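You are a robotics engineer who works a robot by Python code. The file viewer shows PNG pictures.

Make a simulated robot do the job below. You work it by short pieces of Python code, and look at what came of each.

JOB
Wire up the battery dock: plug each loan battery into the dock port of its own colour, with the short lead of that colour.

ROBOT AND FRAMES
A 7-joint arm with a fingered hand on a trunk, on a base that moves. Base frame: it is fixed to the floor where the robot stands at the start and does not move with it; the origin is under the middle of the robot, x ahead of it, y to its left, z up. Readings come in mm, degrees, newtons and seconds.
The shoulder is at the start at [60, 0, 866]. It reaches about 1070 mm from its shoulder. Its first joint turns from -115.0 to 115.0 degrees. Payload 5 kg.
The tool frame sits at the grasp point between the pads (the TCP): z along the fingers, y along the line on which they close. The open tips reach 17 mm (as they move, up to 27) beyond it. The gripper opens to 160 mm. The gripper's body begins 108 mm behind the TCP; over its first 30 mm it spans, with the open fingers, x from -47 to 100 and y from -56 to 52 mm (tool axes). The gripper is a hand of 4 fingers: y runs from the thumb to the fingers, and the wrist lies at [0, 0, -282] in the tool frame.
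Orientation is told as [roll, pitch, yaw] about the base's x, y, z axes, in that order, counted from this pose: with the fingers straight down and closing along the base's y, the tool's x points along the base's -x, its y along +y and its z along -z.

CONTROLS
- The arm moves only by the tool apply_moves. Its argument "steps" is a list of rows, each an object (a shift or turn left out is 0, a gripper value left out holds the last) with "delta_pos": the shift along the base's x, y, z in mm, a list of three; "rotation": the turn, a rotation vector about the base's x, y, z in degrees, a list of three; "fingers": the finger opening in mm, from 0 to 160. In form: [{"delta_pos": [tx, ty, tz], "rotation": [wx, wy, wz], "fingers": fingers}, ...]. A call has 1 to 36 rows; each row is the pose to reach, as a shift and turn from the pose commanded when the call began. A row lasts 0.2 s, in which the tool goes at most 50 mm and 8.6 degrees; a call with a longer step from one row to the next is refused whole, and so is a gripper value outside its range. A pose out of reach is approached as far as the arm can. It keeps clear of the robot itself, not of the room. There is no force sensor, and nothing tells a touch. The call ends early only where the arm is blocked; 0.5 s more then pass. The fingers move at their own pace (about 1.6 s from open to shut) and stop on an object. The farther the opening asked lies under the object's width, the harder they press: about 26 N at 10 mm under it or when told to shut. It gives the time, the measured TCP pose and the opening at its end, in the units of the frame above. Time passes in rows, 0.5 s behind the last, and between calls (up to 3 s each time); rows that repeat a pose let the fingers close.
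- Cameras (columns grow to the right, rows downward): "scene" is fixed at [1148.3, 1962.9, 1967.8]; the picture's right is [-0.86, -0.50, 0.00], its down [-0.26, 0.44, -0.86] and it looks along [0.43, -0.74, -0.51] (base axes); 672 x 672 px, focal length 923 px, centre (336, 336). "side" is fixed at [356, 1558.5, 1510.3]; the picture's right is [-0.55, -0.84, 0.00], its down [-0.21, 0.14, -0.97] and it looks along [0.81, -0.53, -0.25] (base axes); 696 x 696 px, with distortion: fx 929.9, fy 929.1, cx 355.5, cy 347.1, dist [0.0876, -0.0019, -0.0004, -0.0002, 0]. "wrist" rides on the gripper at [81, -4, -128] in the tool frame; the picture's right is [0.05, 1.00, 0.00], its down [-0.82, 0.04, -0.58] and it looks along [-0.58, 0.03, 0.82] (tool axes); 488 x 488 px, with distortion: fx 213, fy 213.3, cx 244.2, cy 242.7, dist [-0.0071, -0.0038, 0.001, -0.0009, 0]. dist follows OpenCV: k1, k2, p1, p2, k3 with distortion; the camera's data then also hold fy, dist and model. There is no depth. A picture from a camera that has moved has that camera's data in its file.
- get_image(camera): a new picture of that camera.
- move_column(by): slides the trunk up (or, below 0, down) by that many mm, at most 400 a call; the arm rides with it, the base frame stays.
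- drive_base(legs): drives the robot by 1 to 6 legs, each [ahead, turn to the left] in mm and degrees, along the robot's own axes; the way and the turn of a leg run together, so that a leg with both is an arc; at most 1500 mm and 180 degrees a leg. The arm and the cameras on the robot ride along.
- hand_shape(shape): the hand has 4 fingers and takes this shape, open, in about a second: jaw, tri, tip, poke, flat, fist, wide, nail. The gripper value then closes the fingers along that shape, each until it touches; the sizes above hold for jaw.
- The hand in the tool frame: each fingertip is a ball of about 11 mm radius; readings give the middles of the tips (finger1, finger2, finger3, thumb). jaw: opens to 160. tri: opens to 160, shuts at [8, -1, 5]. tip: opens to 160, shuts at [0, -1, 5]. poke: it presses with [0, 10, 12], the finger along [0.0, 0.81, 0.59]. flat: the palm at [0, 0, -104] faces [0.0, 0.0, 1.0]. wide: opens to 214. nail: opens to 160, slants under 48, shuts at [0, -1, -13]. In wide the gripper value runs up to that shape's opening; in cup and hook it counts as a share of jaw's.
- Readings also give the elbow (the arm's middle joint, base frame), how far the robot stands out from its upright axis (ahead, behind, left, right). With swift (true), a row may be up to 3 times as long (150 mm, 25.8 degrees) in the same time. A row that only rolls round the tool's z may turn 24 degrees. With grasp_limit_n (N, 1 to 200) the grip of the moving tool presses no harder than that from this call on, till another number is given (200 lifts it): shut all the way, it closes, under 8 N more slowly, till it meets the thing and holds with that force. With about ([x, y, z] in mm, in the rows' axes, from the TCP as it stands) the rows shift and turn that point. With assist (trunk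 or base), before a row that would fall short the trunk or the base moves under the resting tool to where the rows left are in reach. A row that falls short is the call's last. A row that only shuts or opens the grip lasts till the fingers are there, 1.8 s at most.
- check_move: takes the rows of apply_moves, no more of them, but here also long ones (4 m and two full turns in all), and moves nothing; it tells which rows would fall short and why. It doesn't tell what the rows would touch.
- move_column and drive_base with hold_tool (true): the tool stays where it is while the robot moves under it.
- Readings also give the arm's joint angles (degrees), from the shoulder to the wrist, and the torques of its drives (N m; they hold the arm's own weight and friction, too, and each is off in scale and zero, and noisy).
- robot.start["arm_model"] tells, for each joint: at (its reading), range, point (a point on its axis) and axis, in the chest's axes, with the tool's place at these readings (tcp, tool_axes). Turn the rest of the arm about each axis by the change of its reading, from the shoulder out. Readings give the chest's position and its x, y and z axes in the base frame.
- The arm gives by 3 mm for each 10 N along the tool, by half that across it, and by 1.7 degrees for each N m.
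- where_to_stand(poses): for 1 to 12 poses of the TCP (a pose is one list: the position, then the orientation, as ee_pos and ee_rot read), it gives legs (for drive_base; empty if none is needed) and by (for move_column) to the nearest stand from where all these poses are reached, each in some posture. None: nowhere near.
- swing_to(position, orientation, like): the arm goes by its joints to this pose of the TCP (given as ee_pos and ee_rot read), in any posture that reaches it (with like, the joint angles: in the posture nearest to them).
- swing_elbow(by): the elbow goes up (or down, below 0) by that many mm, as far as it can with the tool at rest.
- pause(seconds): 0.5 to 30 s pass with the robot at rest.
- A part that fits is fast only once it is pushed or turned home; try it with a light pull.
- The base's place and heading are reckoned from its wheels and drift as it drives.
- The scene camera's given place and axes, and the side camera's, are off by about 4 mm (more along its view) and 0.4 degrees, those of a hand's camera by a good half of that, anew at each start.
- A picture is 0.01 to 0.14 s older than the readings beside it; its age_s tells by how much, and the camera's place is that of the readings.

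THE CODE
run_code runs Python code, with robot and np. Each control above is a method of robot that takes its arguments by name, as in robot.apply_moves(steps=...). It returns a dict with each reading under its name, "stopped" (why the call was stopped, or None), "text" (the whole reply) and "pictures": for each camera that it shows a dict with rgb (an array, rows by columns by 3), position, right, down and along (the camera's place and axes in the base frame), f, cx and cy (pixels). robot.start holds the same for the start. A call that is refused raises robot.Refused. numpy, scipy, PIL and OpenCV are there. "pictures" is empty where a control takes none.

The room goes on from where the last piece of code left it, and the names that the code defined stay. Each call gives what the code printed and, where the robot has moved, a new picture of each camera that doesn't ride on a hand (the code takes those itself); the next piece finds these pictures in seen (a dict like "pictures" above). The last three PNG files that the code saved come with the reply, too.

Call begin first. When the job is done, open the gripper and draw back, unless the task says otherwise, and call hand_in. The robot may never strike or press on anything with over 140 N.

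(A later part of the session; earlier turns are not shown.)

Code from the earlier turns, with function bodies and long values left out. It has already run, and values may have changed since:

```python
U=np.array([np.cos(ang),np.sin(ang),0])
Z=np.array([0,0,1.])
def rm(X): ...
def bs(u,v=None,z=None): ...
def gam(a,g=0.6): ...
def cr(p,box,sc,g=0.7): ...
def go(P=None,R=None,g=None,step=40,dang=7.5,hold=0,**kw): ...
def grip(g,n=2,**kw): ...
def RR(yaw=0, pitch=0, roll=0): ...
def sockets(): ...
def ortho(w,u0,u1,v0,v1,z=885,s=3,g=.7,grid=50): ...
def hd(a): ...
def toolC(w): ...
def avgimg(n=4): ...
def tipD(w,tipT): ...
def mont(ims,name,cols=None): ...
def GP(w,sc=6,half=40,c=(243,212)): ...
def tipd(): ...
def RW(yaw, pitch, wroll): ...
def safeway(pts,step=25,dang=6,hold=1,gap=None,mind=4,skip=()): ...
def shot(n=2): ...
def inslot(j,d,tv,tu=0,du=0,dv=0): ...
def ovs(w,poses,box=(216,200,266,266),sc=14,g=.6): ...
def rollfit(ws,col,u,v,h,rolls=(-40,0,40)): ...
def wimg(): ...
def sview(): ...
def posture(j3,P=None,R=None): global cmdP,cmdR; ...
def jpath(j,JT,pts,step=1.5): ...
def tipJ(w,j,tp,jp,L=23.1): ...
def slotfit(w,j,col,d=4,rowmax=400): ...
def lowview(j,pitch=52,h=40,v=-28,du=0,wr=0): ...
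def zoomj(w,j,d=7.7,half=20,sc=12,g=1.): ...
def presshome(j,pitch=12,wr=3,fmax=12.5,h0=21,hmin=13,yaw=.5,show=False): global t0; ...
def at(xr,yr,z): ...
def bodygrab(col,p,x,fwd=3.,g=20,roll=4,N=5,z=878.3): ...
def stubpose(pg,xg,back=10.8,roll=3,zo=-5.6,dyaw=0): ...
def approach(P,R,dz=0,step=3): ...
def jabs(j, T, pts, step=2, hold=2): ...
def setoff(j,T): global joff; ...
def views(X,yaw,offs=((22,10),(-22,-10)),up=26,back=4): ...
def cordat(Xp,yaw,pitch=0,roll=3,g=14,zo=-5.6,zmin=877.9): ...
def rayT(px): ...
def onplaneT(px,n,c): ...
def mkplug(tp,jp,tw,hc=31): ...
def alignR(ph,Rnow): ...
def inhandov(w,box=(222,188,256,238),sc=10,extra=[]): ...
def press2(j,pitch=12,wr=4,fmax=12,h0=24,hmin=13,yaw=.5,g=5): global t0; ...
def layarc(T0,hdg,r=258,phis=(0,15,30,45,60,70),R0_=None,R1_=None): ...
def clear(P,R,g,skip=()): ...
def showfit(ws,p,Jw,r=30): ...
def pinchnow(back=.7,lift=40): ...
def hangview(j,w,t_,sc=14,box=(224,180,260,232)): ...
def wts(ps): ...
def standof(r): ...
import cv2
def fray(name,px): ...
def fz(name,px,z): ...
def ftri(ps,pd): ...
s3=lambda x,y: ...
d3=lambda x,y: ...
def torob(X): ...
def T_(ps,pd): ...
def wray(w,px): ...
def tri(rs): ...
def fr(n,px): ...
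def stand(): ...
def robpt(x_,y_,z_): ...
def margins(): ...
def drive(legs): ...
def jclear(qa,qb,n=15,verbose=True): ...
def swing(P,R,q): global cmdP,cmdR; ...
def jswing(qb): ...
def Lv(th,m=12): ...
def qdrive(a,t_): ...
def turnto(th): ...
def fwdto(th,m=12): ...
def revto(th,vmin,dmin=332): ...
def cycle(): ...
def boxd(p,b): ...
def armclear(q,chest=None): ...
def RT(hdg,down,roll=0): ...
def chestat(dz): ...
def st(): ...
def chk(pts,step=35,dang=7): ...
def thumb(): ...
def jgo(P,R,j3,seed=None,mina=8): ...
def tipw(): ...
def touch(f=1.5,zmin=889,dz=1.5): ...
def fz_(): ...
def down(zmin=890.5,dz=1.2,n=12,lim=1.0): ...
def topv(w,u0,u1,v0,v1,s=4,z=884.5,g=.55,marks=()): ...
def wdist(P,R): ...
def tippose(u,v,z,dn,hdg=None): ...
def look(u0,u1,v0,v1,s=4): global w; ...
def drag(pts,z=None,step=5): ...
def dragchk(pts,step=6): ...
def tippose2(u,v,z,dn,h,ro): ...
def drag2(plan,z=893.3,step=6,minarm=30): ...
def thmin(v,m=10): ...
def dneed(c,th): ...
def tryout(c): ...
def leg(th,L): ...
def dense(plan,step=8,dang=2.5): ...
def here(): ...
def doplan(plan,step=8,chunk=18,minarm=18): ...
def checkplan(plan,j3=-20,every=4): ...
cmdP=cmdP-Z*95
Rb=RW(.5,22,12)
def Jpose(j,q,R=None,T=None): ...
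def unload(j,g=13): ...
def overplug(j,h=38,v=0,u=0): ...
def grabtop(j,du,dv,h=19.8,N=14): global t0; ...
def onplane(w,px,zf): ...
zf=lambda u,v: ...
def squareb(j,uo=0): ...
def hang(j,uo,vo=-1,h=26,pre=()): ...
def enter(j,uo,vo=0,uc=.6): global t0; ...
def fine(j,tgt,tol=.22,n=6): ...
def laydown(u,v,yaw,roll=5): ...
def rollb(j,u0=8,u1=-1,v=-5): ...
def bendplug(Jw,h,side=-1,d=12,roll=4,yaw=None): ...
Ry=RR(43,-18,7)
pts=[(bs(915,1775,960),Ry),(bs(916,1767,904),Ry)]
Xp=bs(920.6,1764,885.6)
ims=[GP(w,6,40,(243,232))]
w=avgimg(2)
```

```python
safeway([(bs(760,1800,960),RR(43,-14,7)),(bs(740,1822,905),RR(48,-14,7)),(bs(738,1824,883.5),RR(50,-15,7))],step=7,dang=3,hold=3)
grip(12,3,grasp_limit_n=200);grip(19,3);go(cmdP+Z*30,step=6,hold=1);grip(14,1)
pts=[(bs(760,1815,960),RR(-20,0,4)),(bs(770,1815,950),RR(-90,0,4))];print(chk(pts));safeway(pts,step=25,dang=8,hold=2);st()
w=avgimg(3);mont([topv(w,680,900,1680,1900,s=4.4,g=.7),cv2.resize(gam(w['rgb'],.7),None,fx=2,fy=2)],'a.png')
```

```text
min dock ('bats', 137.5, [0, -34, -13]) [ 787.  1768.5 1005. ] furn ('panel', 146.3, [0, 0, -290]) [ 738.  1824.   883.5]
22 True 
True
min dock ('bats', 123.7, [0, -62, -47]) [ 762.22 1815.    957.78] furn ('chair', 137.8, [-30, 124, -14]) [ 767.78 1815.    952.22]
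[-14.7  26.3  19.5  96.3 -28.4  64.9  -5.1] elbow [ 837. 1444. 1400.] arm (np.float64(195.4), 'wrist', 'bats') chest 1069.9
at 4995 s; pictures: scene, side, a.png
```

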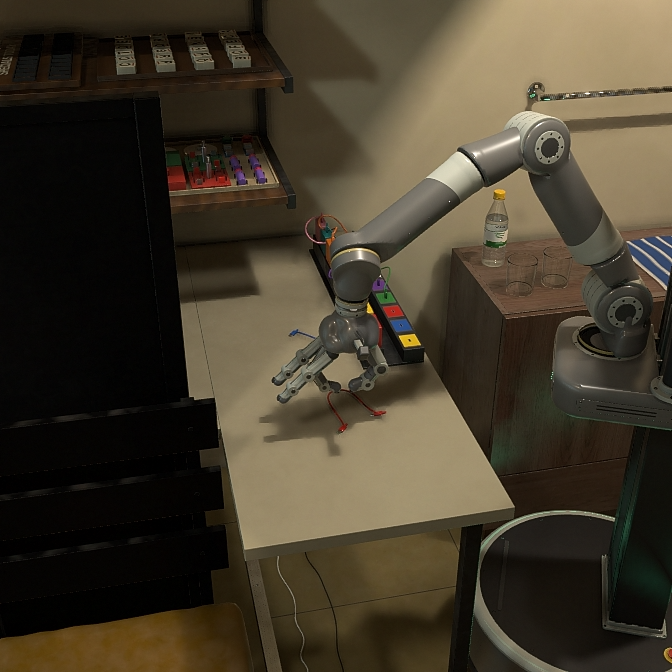

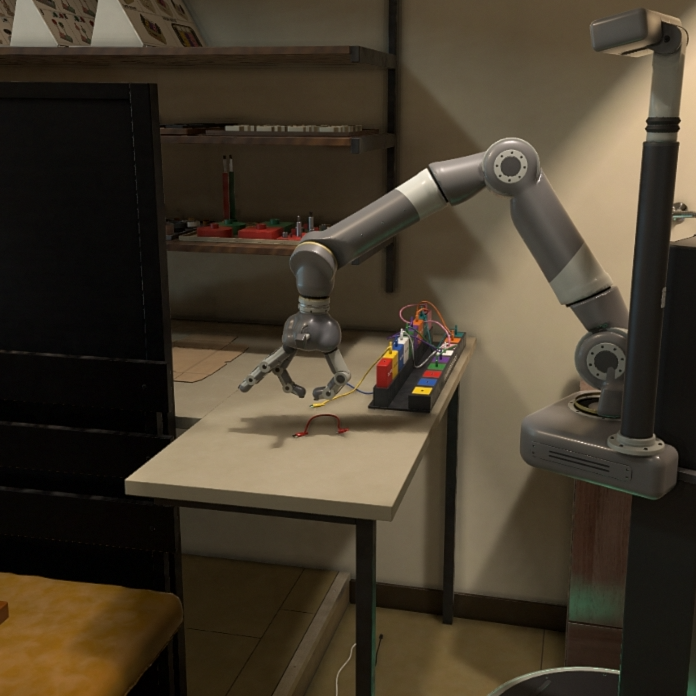

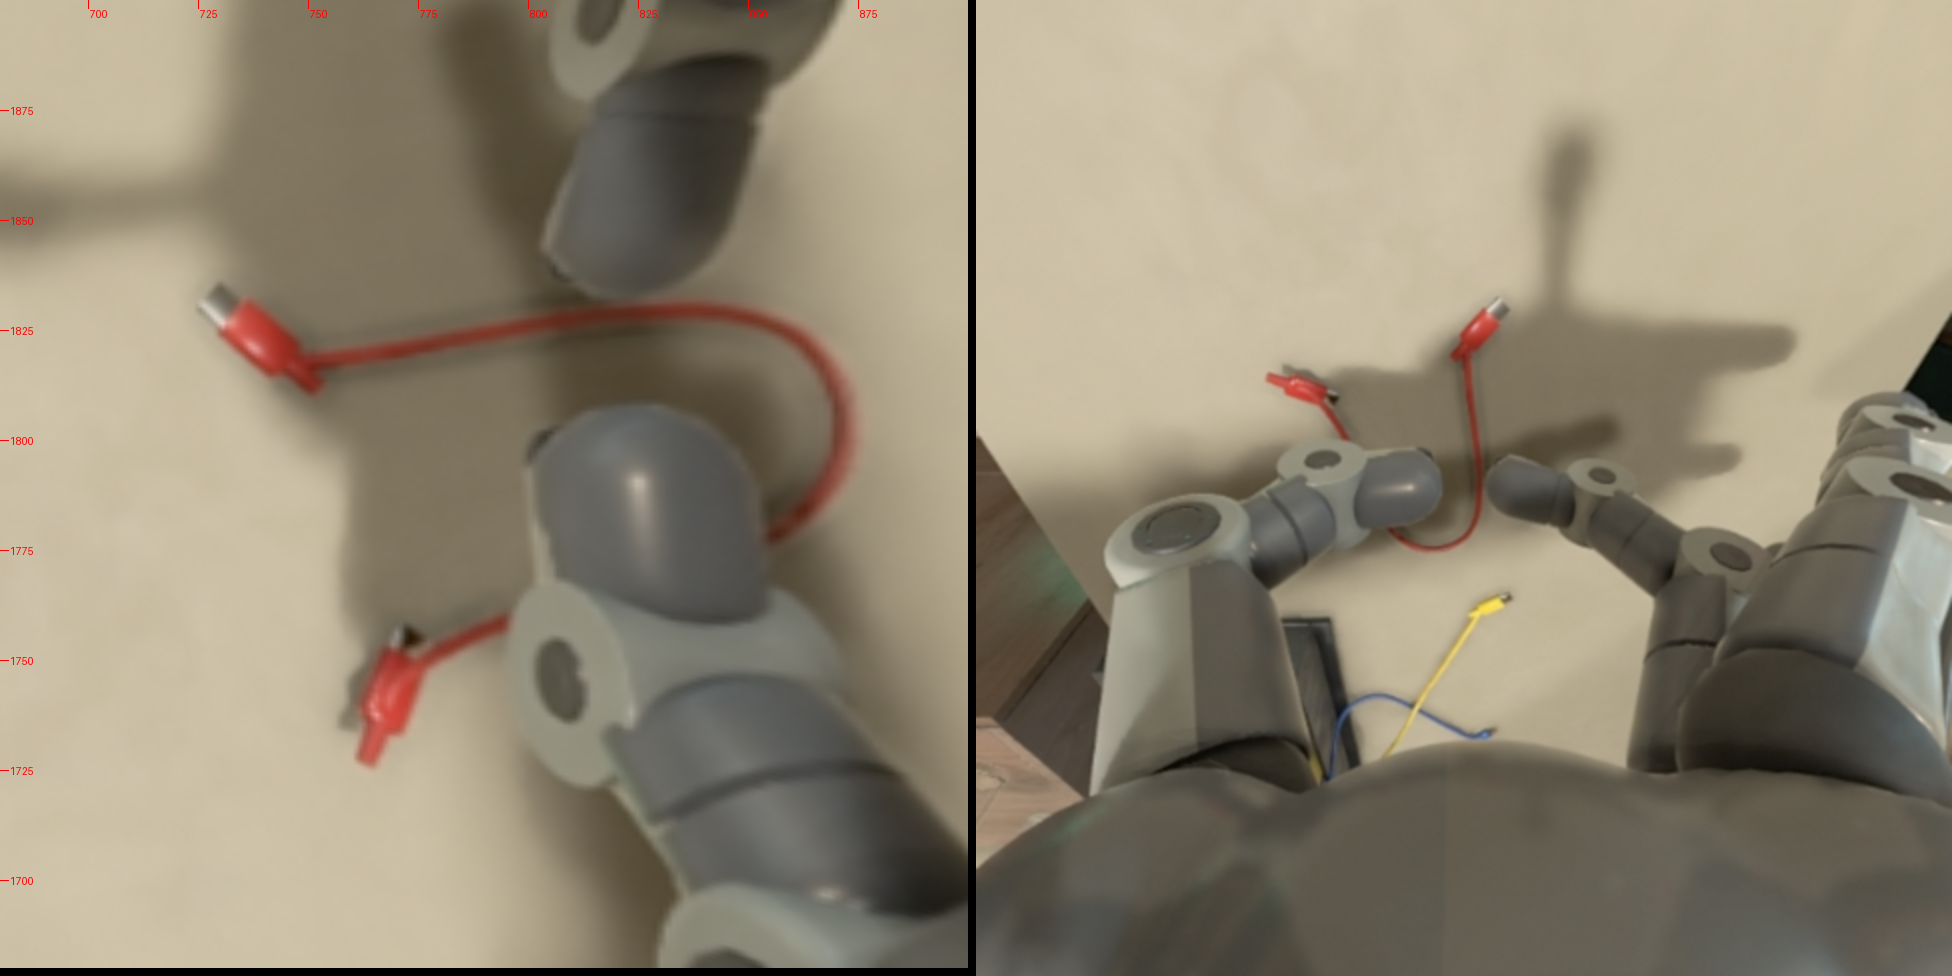

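```python
ws=views(bs(752,1819,884.5),-83,offs=((0,10),(0,-2)))
p,x=rollfit(ws,'red',739,1823,140,rolls=(-15,0,15));Jw=p[0]-15.4*p[1][:,0];print(x,rm(Jw));showfit(ws,p,Jw)
import shutil;shutil.copy('a.png','b.png')
Xp=Jw+hd(7)*12.4;Xp[2]=884.5
w=cordat(Xp,-83,roll=5)
q=rm(Jw);mont([GP(w,9),ortho(w,q[0]-25,q[0]+35,q[1]-30,q[1]+30,z=885,s=12,grid=10)],'a.png')
```

```text
min dock ('bats', 141.5, [-20, -26, -125]) [ 755.97 1819.49  910.5 ] furn ('chair', 137.5, [-30, 124, -14]) [ 755.97 1819.49  910.5 ]
min dock ('bats', 144.8, [-20, -26, -125]) [ 755.97 1819.49  910.5 ] furn ('chair', 132.8, [-30, 124, -14]) [ 755.97 1819.49  910.5 ]
fit [ 739.06 1822.34  885.66  140.36    0.      0.03] 120.9
fit [ 739.11 1822.17  885.96  139.75    0.      8.37] 116.2
fit [ 739.03 1822.12  886.22  139.2    -0.     14.85] 111.5
[ 739.06 1822.34  885.66  140.36    0.      0.03] [ 744.98 1817.43  885.66]
min dock ('bats', 141.6, [-20, -26, -125]) [ 758.33 1821.47  894.01] furn ('chair', 132.7, [-30, 124, -14]) [ 756.76 1820.15  905.  ]
min dock ('bats', 139.7, [-20, -26, -125]) [ 758.33 1821.47  883.01] furn ('chair', 133.1, [-30, 124, -14]) [ 758.33 1821.47  891.26]
[ 757.57 1820.7   879.37] pinch pt [ 0.47 -1.3  -5.25] J [12.87 -1.27 -6.43]
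at 5002 s; pictures: scene, side, b.png, a.png
```

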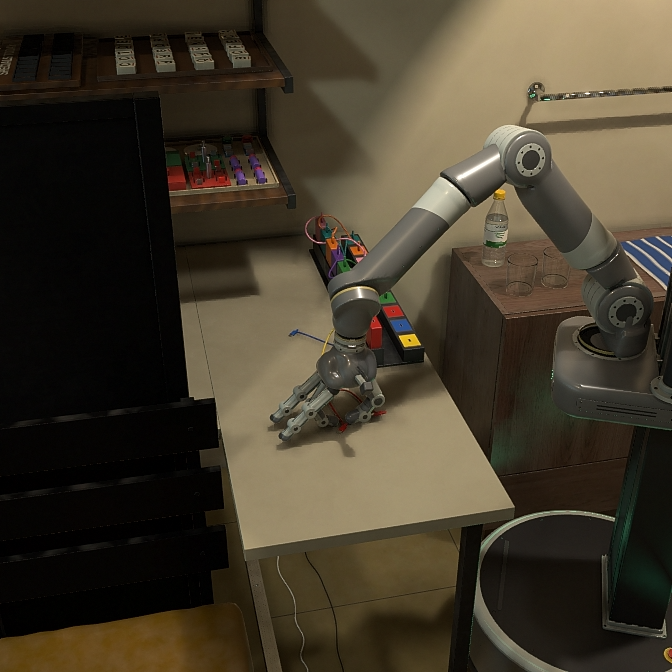

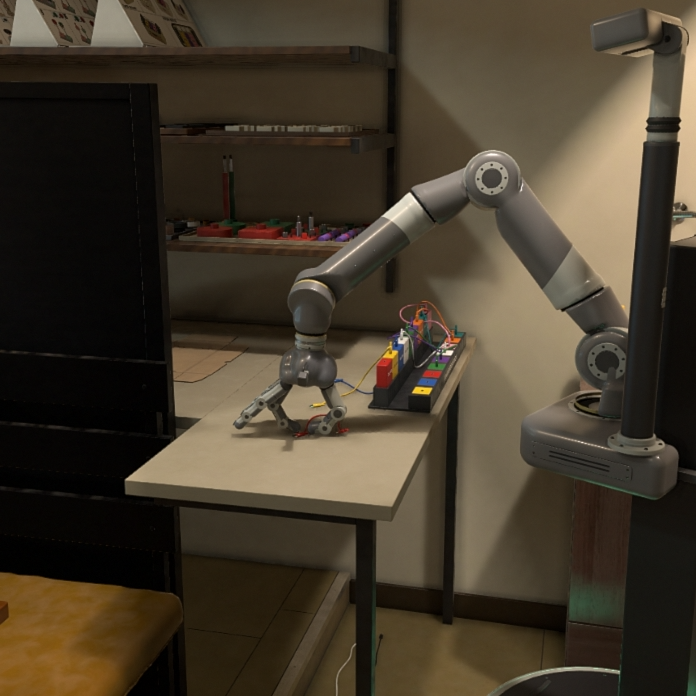

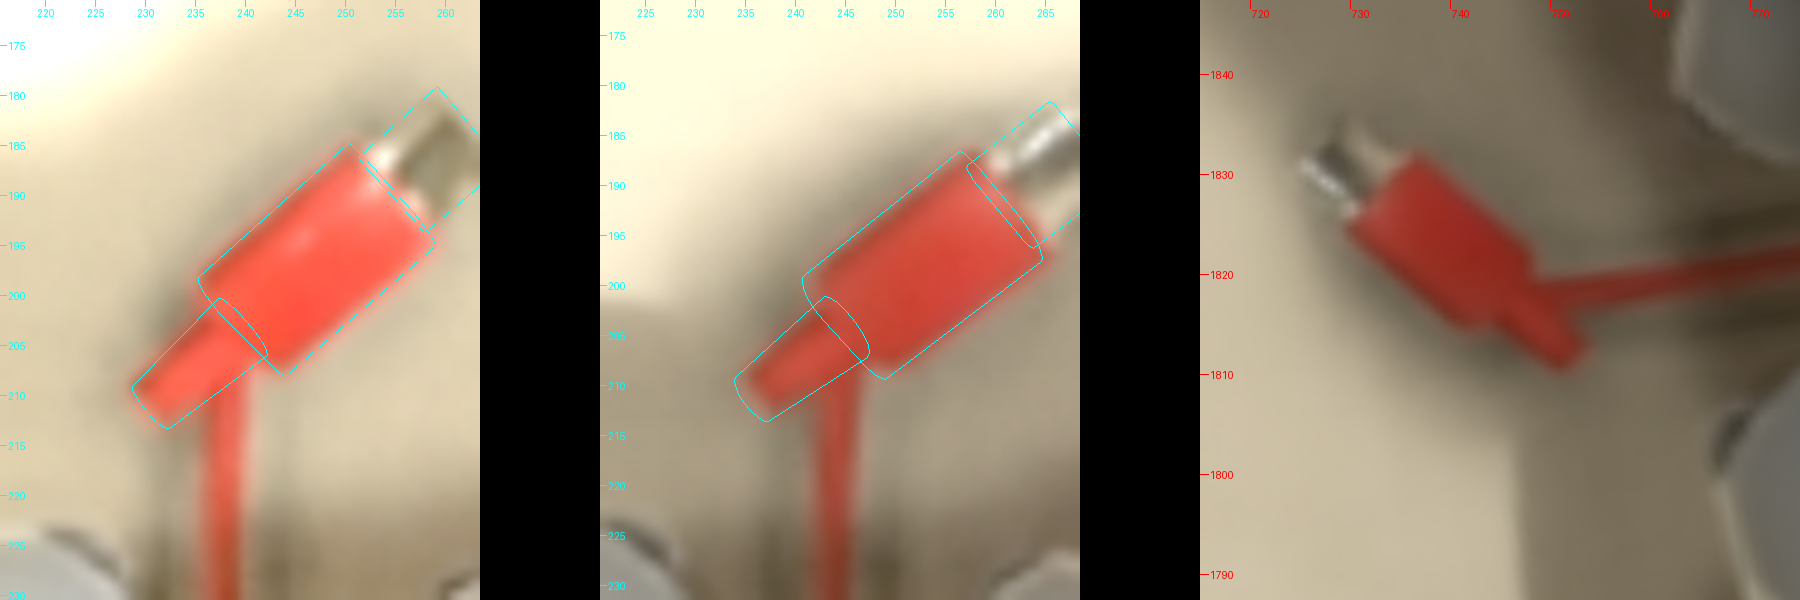

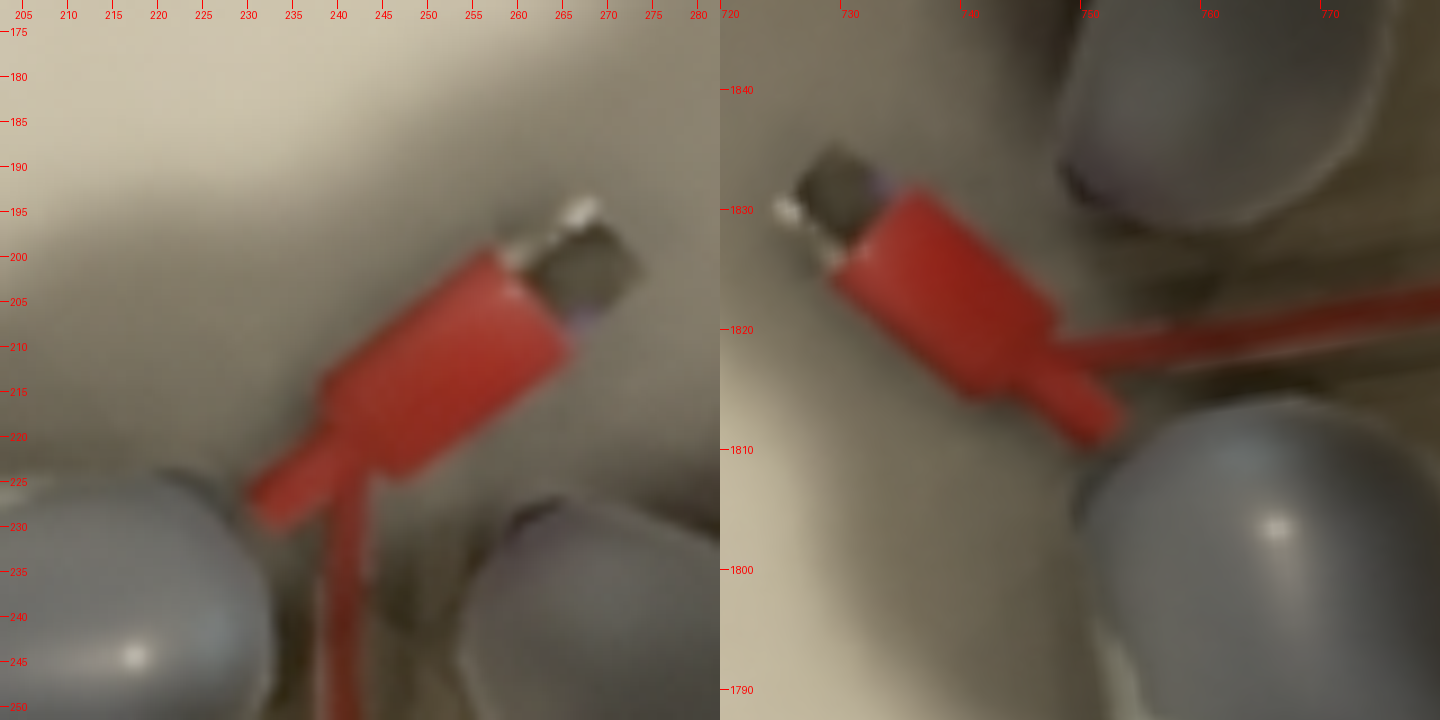

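```python
pinchnow(-1.1)
```

```text
shut 20.2
20.3
at 5008 s; pictures: scene, side, a.png
```

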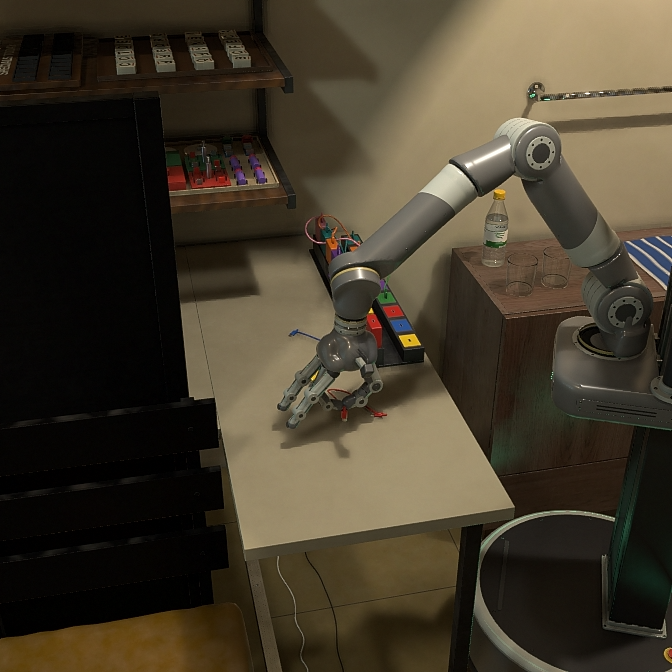

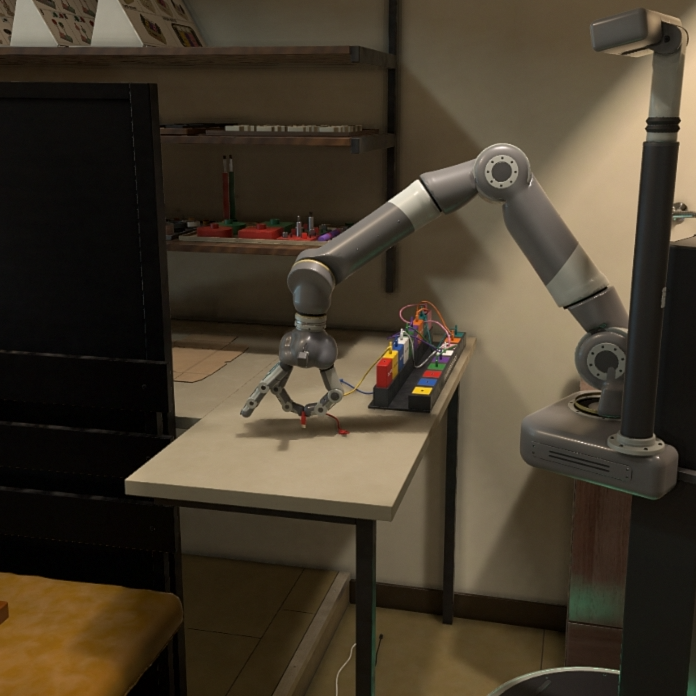

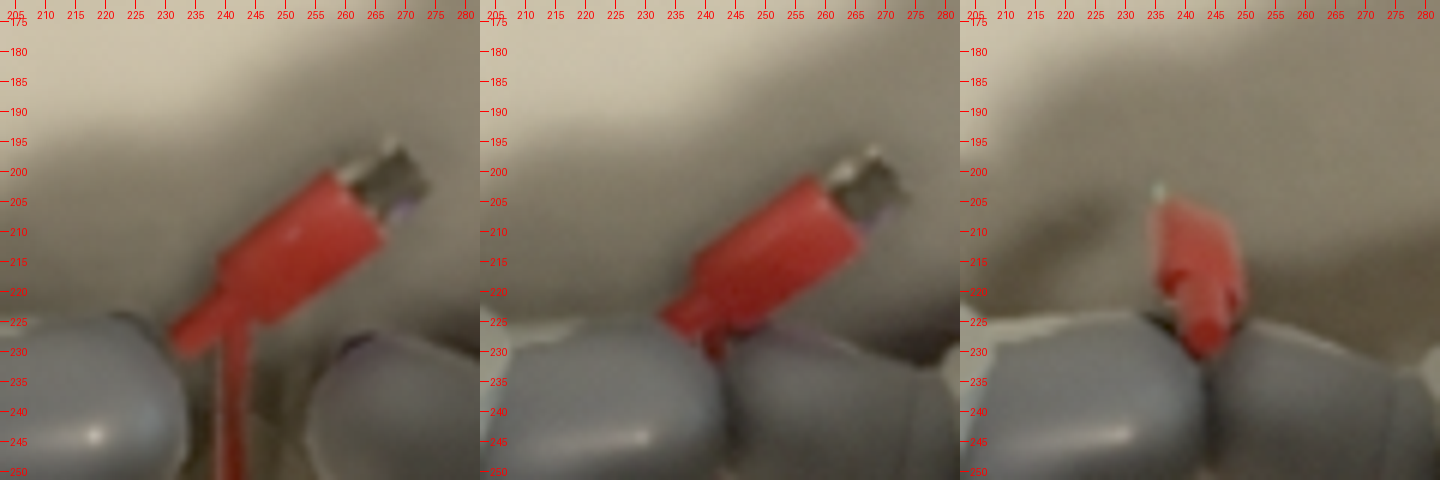

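```python
JT=np.array([12.5,-.5,-4.1]);j=9
pts=[(bs(740,1800,970),RR(-60,3,5)),(bs(740,1750,990),RR(-15,10,6)),(bs(800,1720,1005),Rb)]
safeway(pts,step=12,dang=4,hold=1);st()
pts=[Jpose(9,(-60,-10,36)),Jpose(9,(0,-22,34))]
if chk(pts):
    safeway(pts,step=12,dang=3,hold=3);st();setoff(9,JT)
    ims=squareb(9);ims+=hang(9,0,-1,26,pre=[(0,1,23.5)]);mont(ims,'a.png',5);print(tipd())
```

```text
min dock ('bats', 75.2, [0, -61, -47]) [ 800. 1720. 1005.] furn ('chair', 135.3, [-30, 124, -14]) [ 754.8  1817.98  926.58]
[  15.8   -1.1   34.4  126.5   14.5   42.  -124.1] elbow [ 810. 1274. 1455.] arm (np.float64(174.4), 'wrist', 'bats') chest 1069.9
6 True 
min dock ('plug10', 22.4, [0, -33, -13]) [ 972.31 1696.55 1015.68] furn ('bracket', 216.2, [-20, -26, -125]) [ 972.31 1696.55 1015.68]
[  26.5    3.4   21.1  120.    13.3   54.8 -151.2] elbow [ 850. 1288. 1455.] arm (np.float64(150.5), 'wrist', 'cords') chest 1069.9
joff [ 0.44  1.15 -0.21] [ -0.48 -23.14  34.2 ]
[ -0.43 -21.53  16.55]
[ 0.14 -4.87 15.88]
[ 0.62  2.34 18.91]
[-0.55 -0.35 24.91]
20.3
at 5028 s; pictures: scene, side, a.png
```

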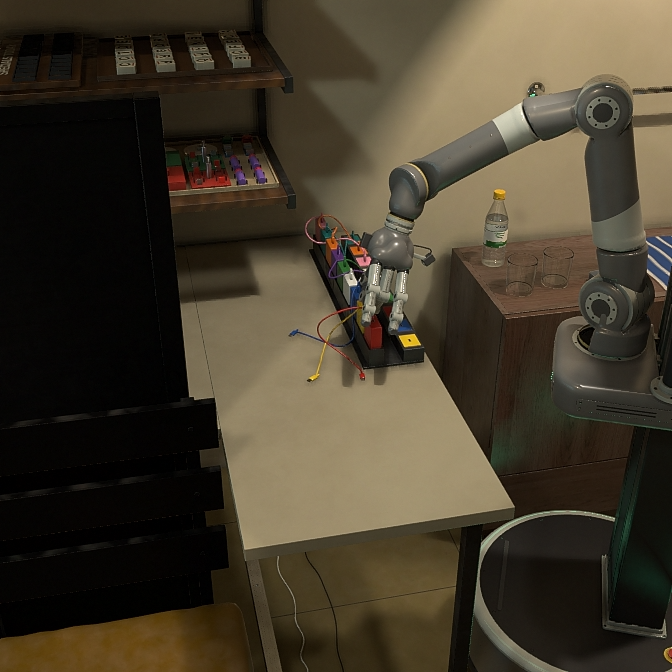

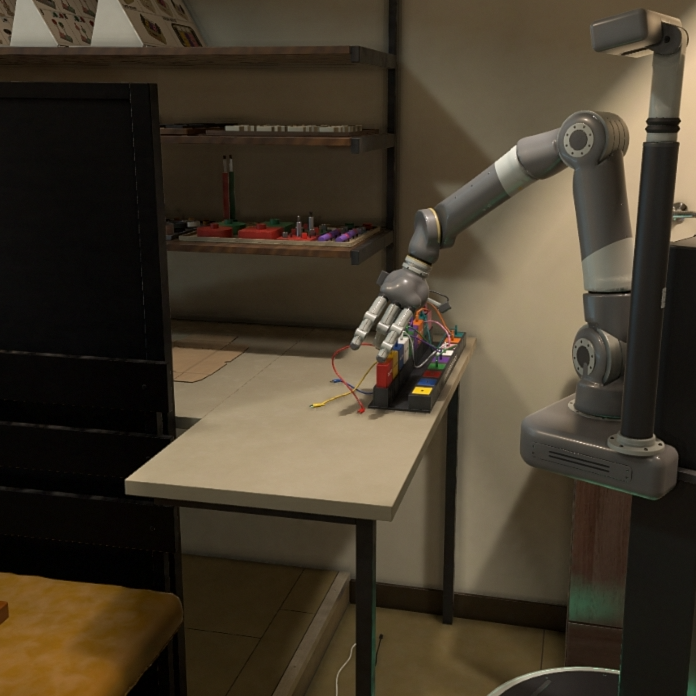

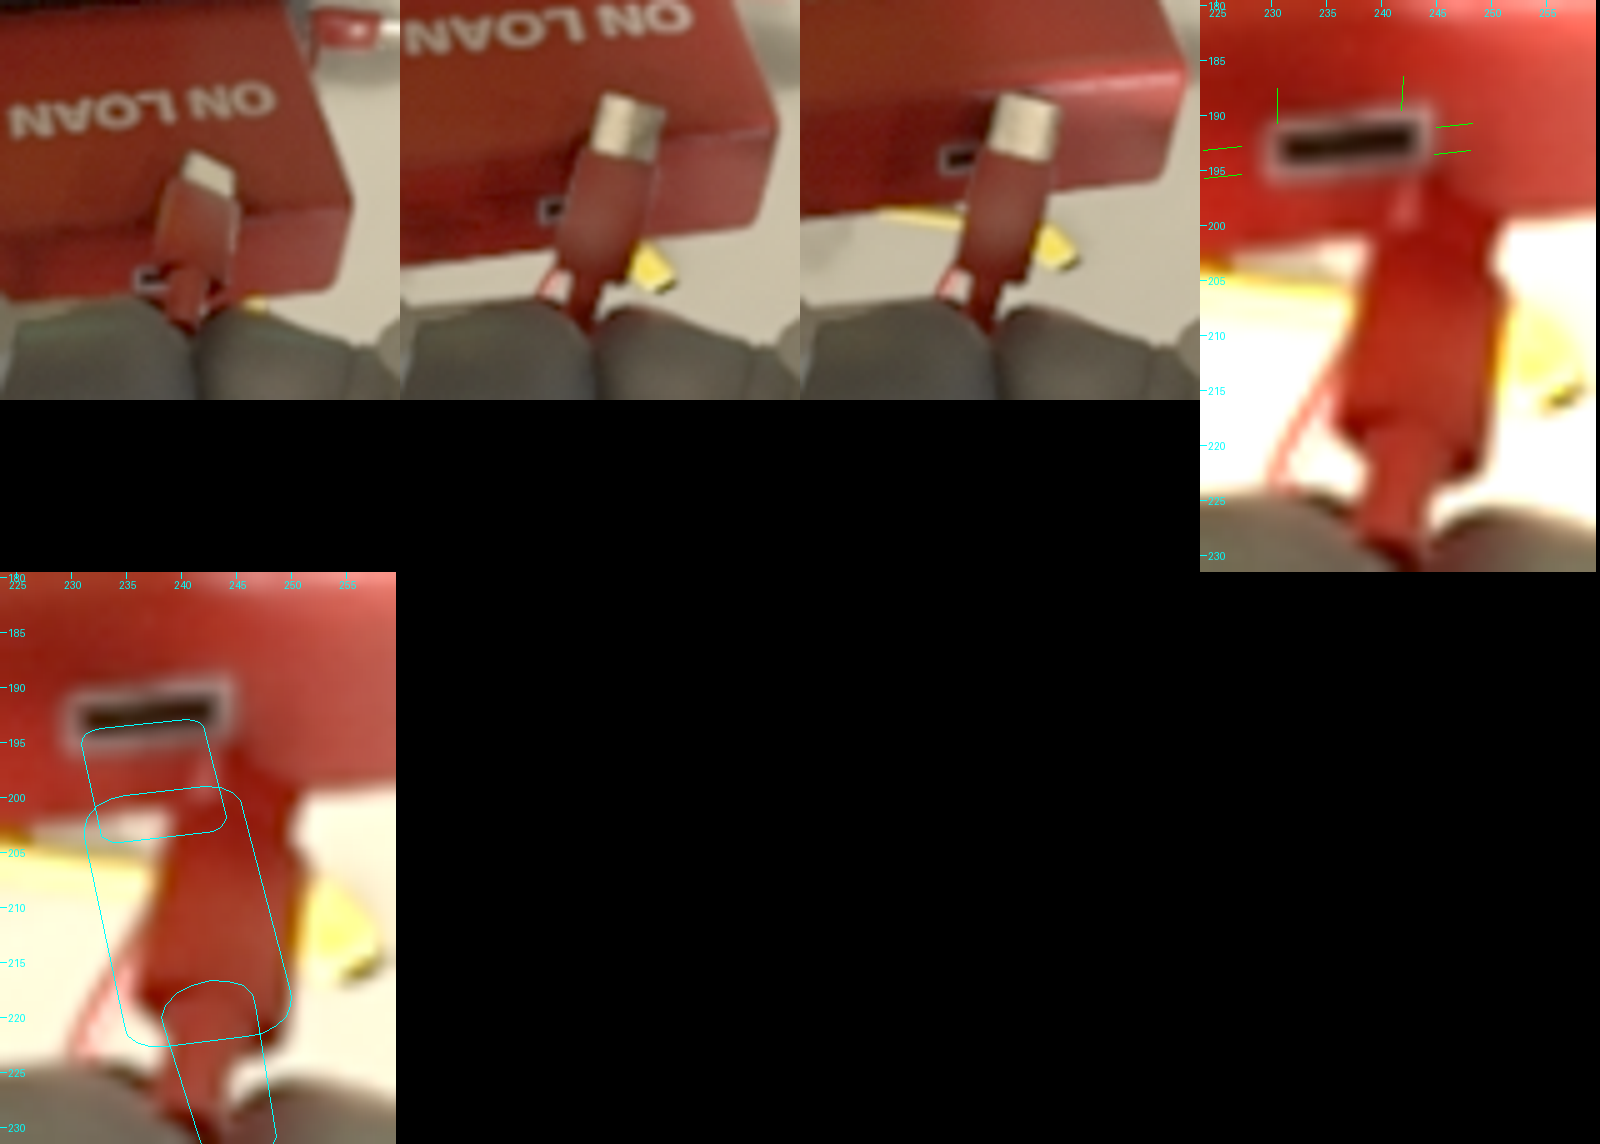

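```python
ims=[]
for pt,wr in ((22,12),(14,8),(6,4)):
    R_=RW(.5,pt,wr);P,_=Jpose(9,(0,-4,31),R=R_);safeway([(P+joff,R_)],step=2,dang=2,hold=4)
    w=shot(3);t_=tipD(w,JT)-sockets()[9];print(t_)
    ims.append(ovs(w,[inslot(9,23.1-t_[2],0,0,du=t_[0],dv=t_[1])],box=(220,180,264,236),sc=11,g=.6))
mont(ims,'a.png');print(tipd())
```

```text
min dock ('plug10', 16.2, [0, -47, -30]) [ 972.58 1717.7  1009.14] furn ('bracket', 204.0, [-20, -26, -125]) [ 972.58 1717.7  1009.14]
[-0.23 -3.05 30.12]
min dock ('plug10', 19.0, [0, -33, -13]) [ 972.53 1715.7  1012.1 ] furn ('bracket', 202.5, [-20, -26, -145]) [ 972.27 1715.69 1010.62]
[-0.1  -3.22 31.15]
min dock ('plug10', 20.3, [0, -33, -13]) [ 972.26 1715.64 1010.25] furn ('bracket', 201.9, [-20, -26, -145]) [ 972.24 1715.54 1009.51]
[-0.91 -3.01 30.99]
20.5
at 5033 s; pictures: scene, side, a.png
```

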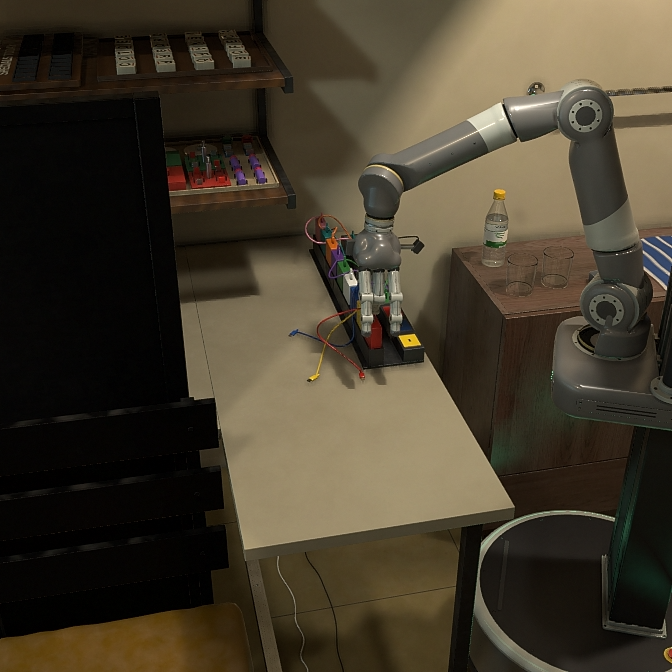

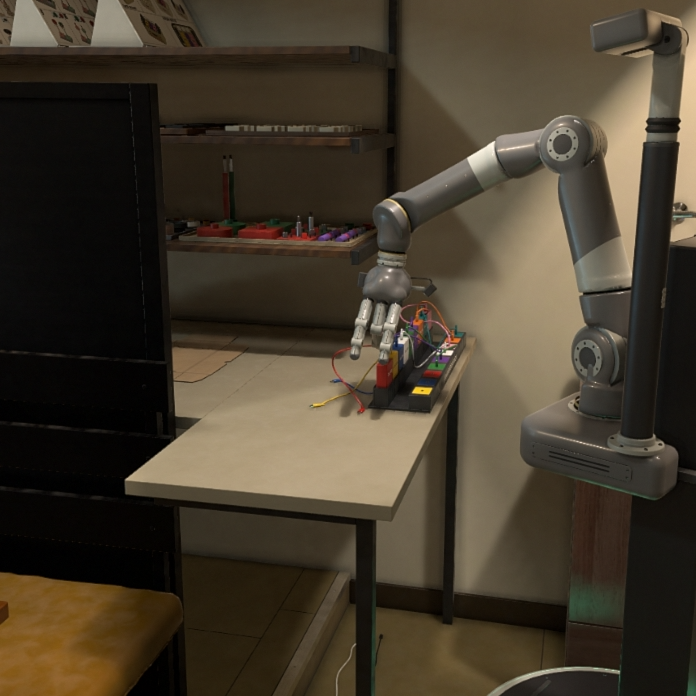

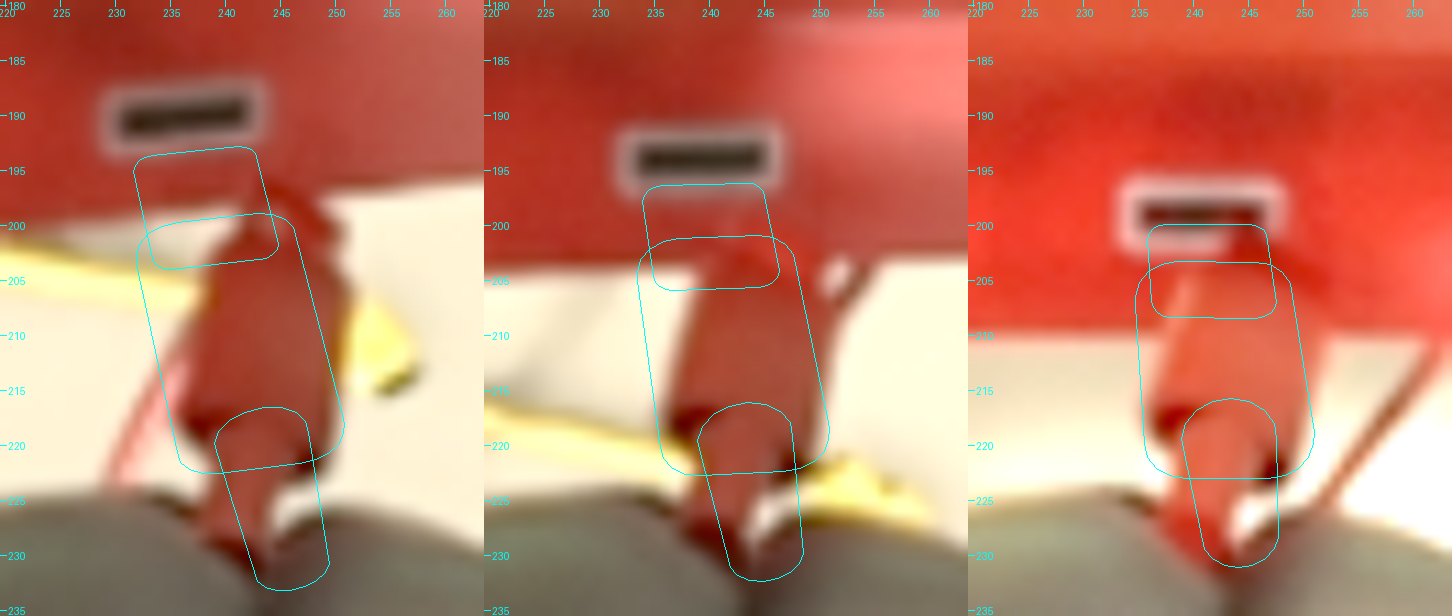

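```python
R_=RW(.5,16,10);P,_=Jpose(9,(0,-4,31),R=R_);safeway([(P+joff,R_)],step=2,dang=2,hold=1)
B=(205,165,285,245);ims=[]
for pts in ([(2,-22,28),(2,-22,17),(4,-2,17),(4,6,17.5)],[(-6,6,17.5)],[(-14,6,17.5)],[(-10,2,21),(-6,-2,30)]):
    w,t_=jabs(9,JT,pts,step=2,hold=4);ims.append(cr(w['rgb'],B,6,.6))
mont(ims,'a.png',4);print(tipd())
```

```text
min dock ('plug10', 19.3, [0, -33, -13]) [ 972.32 1715.72 1011.1 ] furn ('bracket', 200.8, [-20, -26, -145]) [ 972.29 1715.62 1010.32]
20.5
at 5049 s; pictures: scene, side, a.png
```

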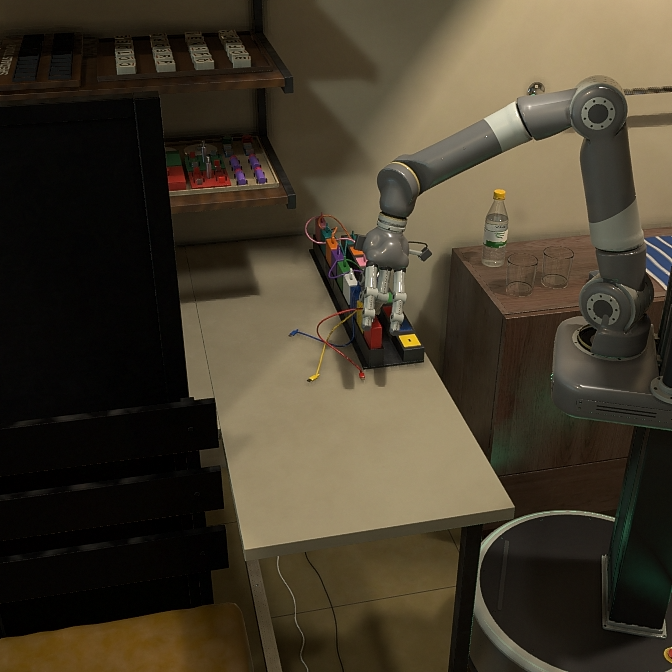

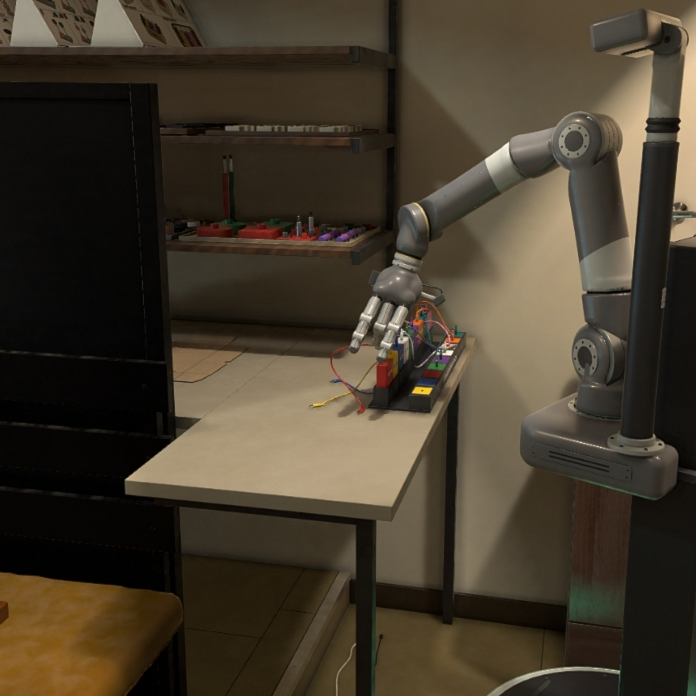

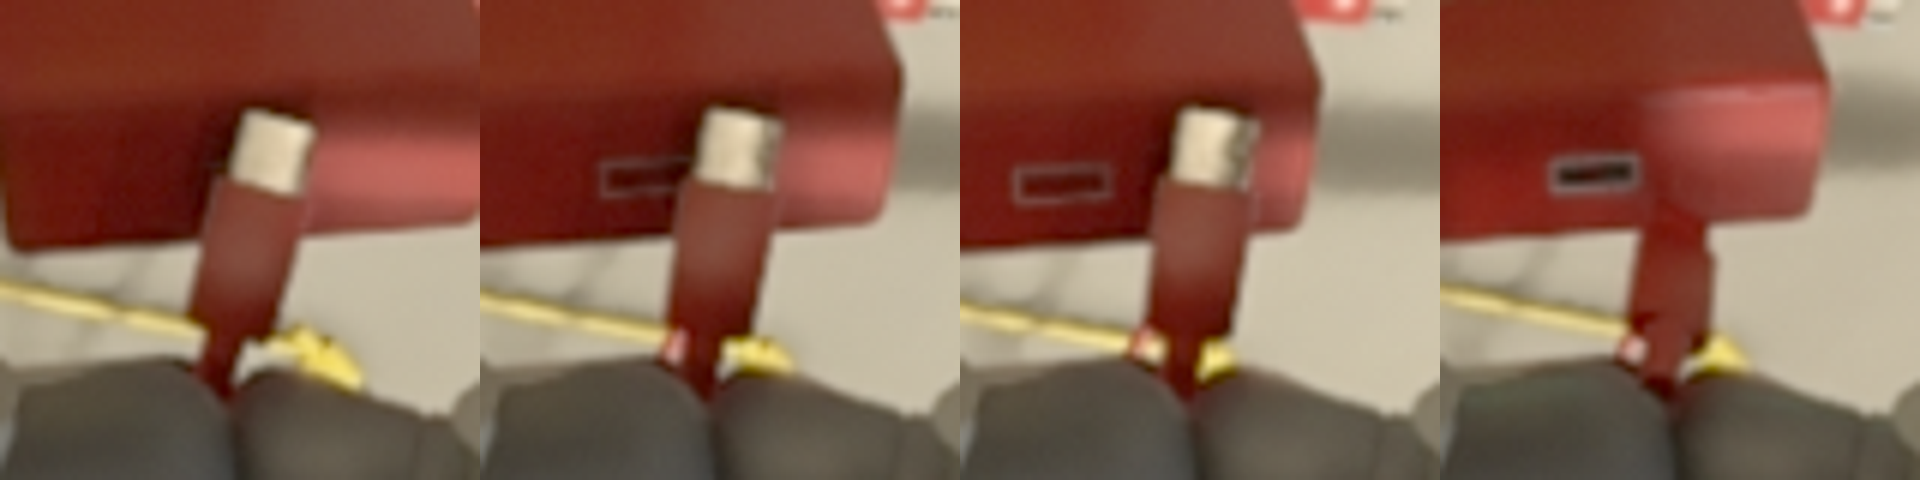

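```python
R_=RW(.5,16,-9);P,_=Jpose(9,(0,-22,32),R=R_);print(chk([(P+joff,R_)]));safeway([(P+joff,R_)],step=3,dang=3,hold=3);st();setoff(9,JT)
ims=squareb(9,-1.5);ims+=hang(9,-1,-1,26,pre=[(-1,1,23.5)]);mont(ims,'a.png',5);print(tipd())
```

```text
3 True 
True
min dock ('plug10', 24.2, [0, -33, -13]) [ 967.1  1715.17 1010.33] furn ('bracket', 210.2, [-20, -26, -125]) [ 967.1  1715.17 1010.33]
[  19.3    0.5   27.8  121.7  -18.1   46.  -116.9] elbow [ 824. 1281. 1458.] arm (np.float64(166.9), 'wrist', 'bats') chest 1069.3
joff [ 0.43 -0.15 -0.72] [  0.02 -20.71  32.42]
[ -0.59 -22.27  16.1 ]
[-1.58 -6.01 15.74]
[-1.28  1.42 18.22]
[-1.61 -0.85 24.99]
20.5
at 5061 s; pictures: scene, side, a.png
```

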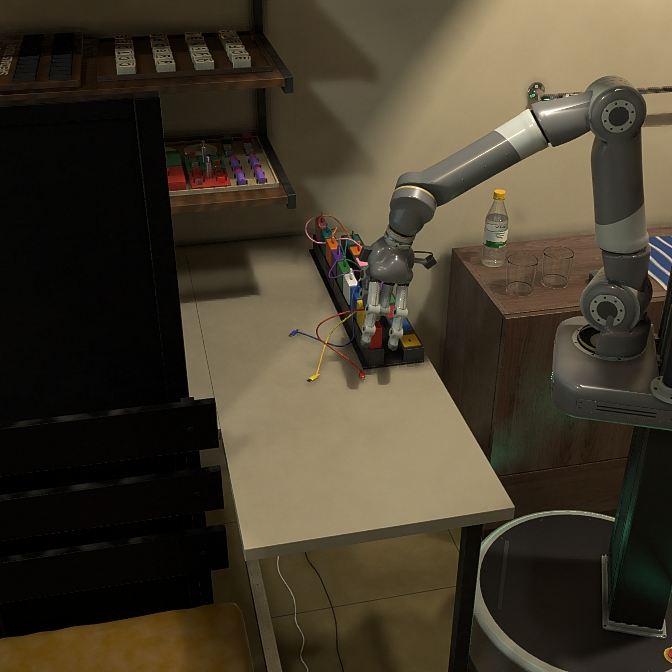

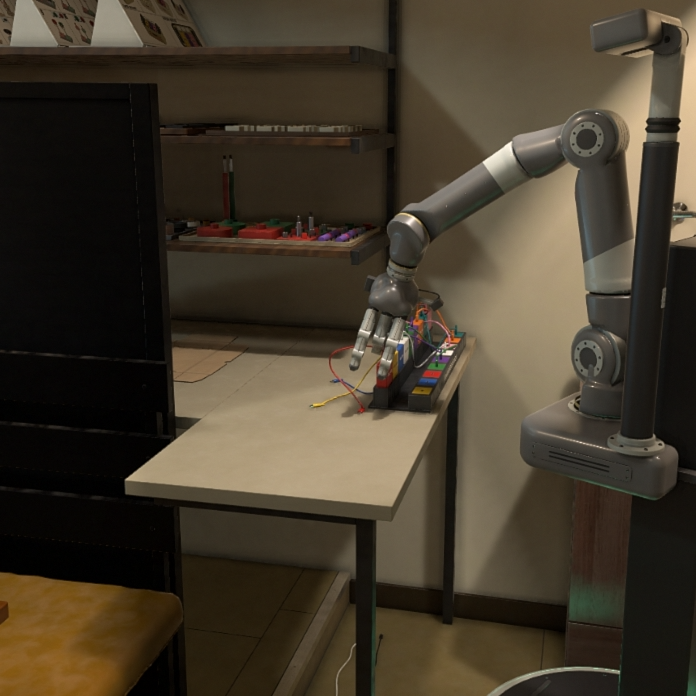

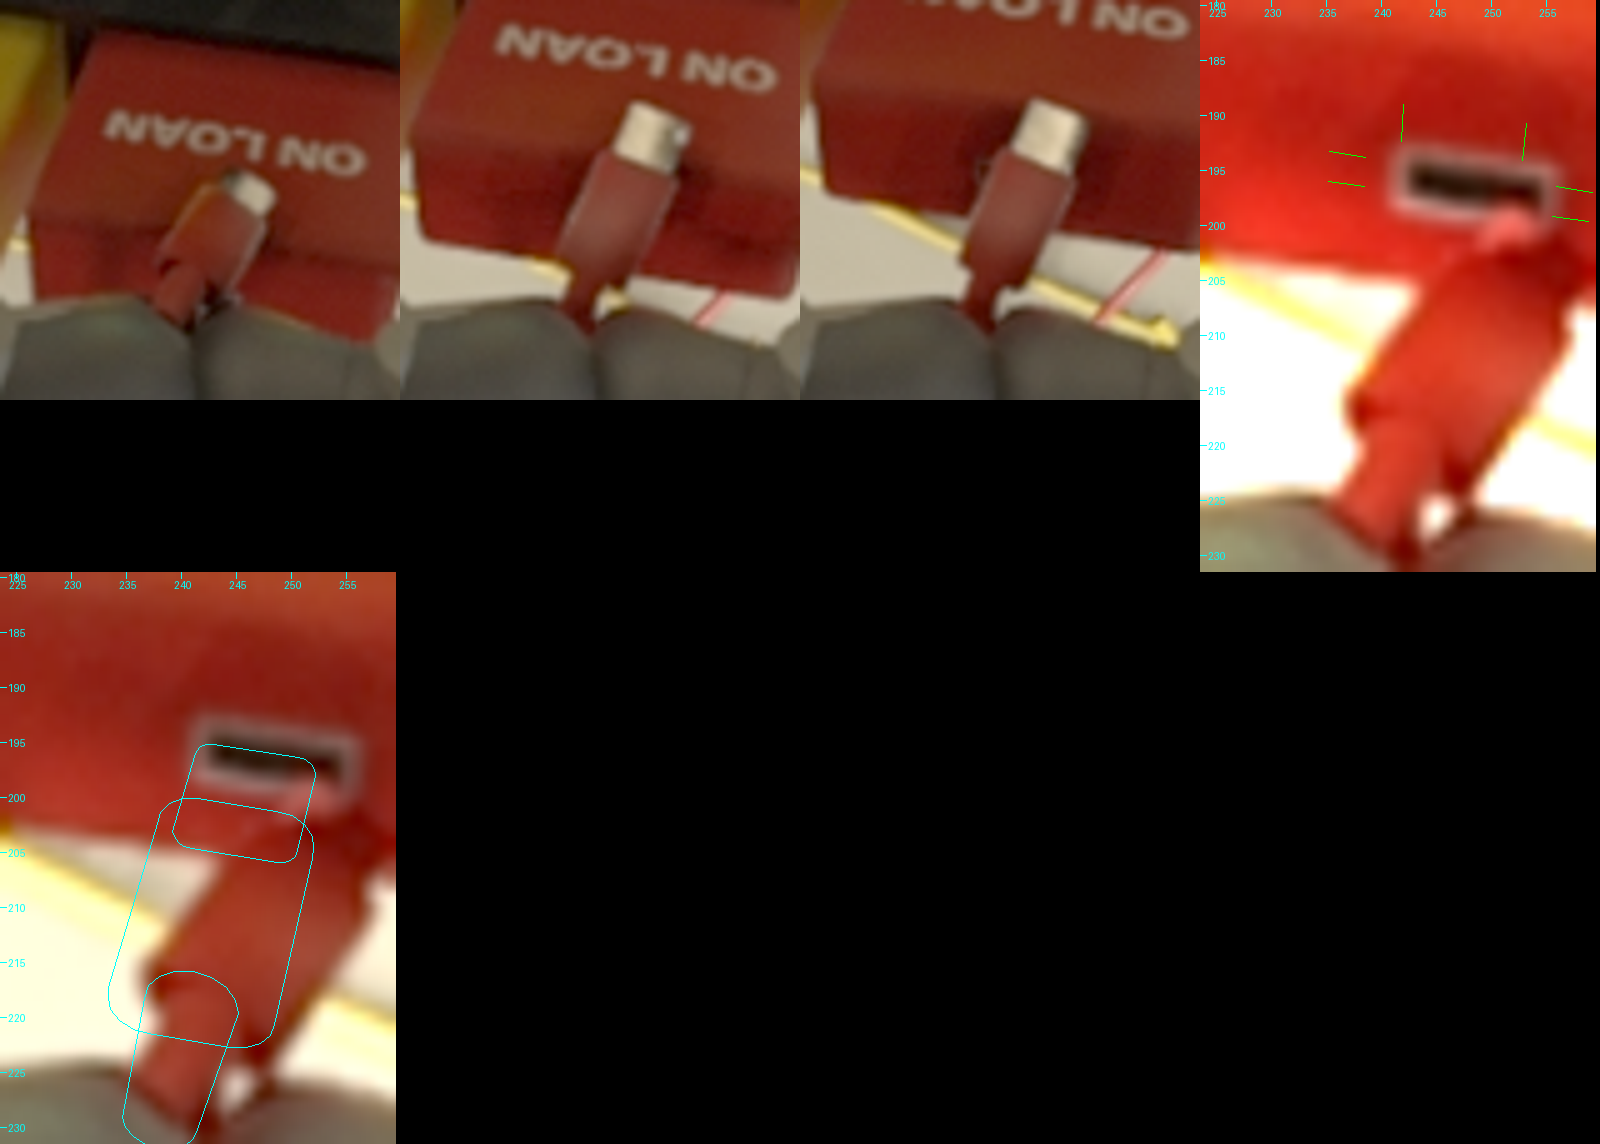

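```python
ims=[]
def plumb(w,T=None):
    P,R=toolC(w);J=P+R@(JT if T is None else T);a=-Z;b=U.copy()
    return ovs(w,[(J+a*15.4,np.c_[a,b,np.cross(a,b)])],box=(214,180,272,238),sc=8,g=.6)
safeway([(cmdP+Z*14,RW(.5,14,4)),(bs(900,1740,1025),RR(0,10,3))],step=8,dang=3,hold=5);ims.append(plumb(avgimg(3)))
safeway([(bs(890,1740,1025),RR(-50,10,3))],step=8,dang=5,hold=6);ims.append(plumb(avgimg(3)))
safeway([(bs(890,1740,1025),RR(35,10,3))],step=8,dang=6,hold=6);w=avgimg(3);ims.append(plumb(w));ims.append(gam(w['rgb'],.7))
mont(ims,'a.png');print(tipd())
```

```text
min dock ('bats', 22.9, [0, 26, -10]) [ 971.45 1717.41 1008.19] furn ('bracket', 209.8, [-20, -26, -125]) [ 971.45 1717.41 1019.39]
min dock ('bats', 43.5, [0, -33, -13]) [ 897. 1740. 1025.] furn ('panel', 238.9, [-30, 124, -14]) [ 890. 1740. 1025.]
min dock ('bats', 45.3, [0, -33, -13]) [ 890. 1740. 1025.] furn ('panel', 244.6, [-30, 124, -14]) [ 890. 1740. 1025.]
20.5
at 5073 s; pictures: scene, side, a.png
```

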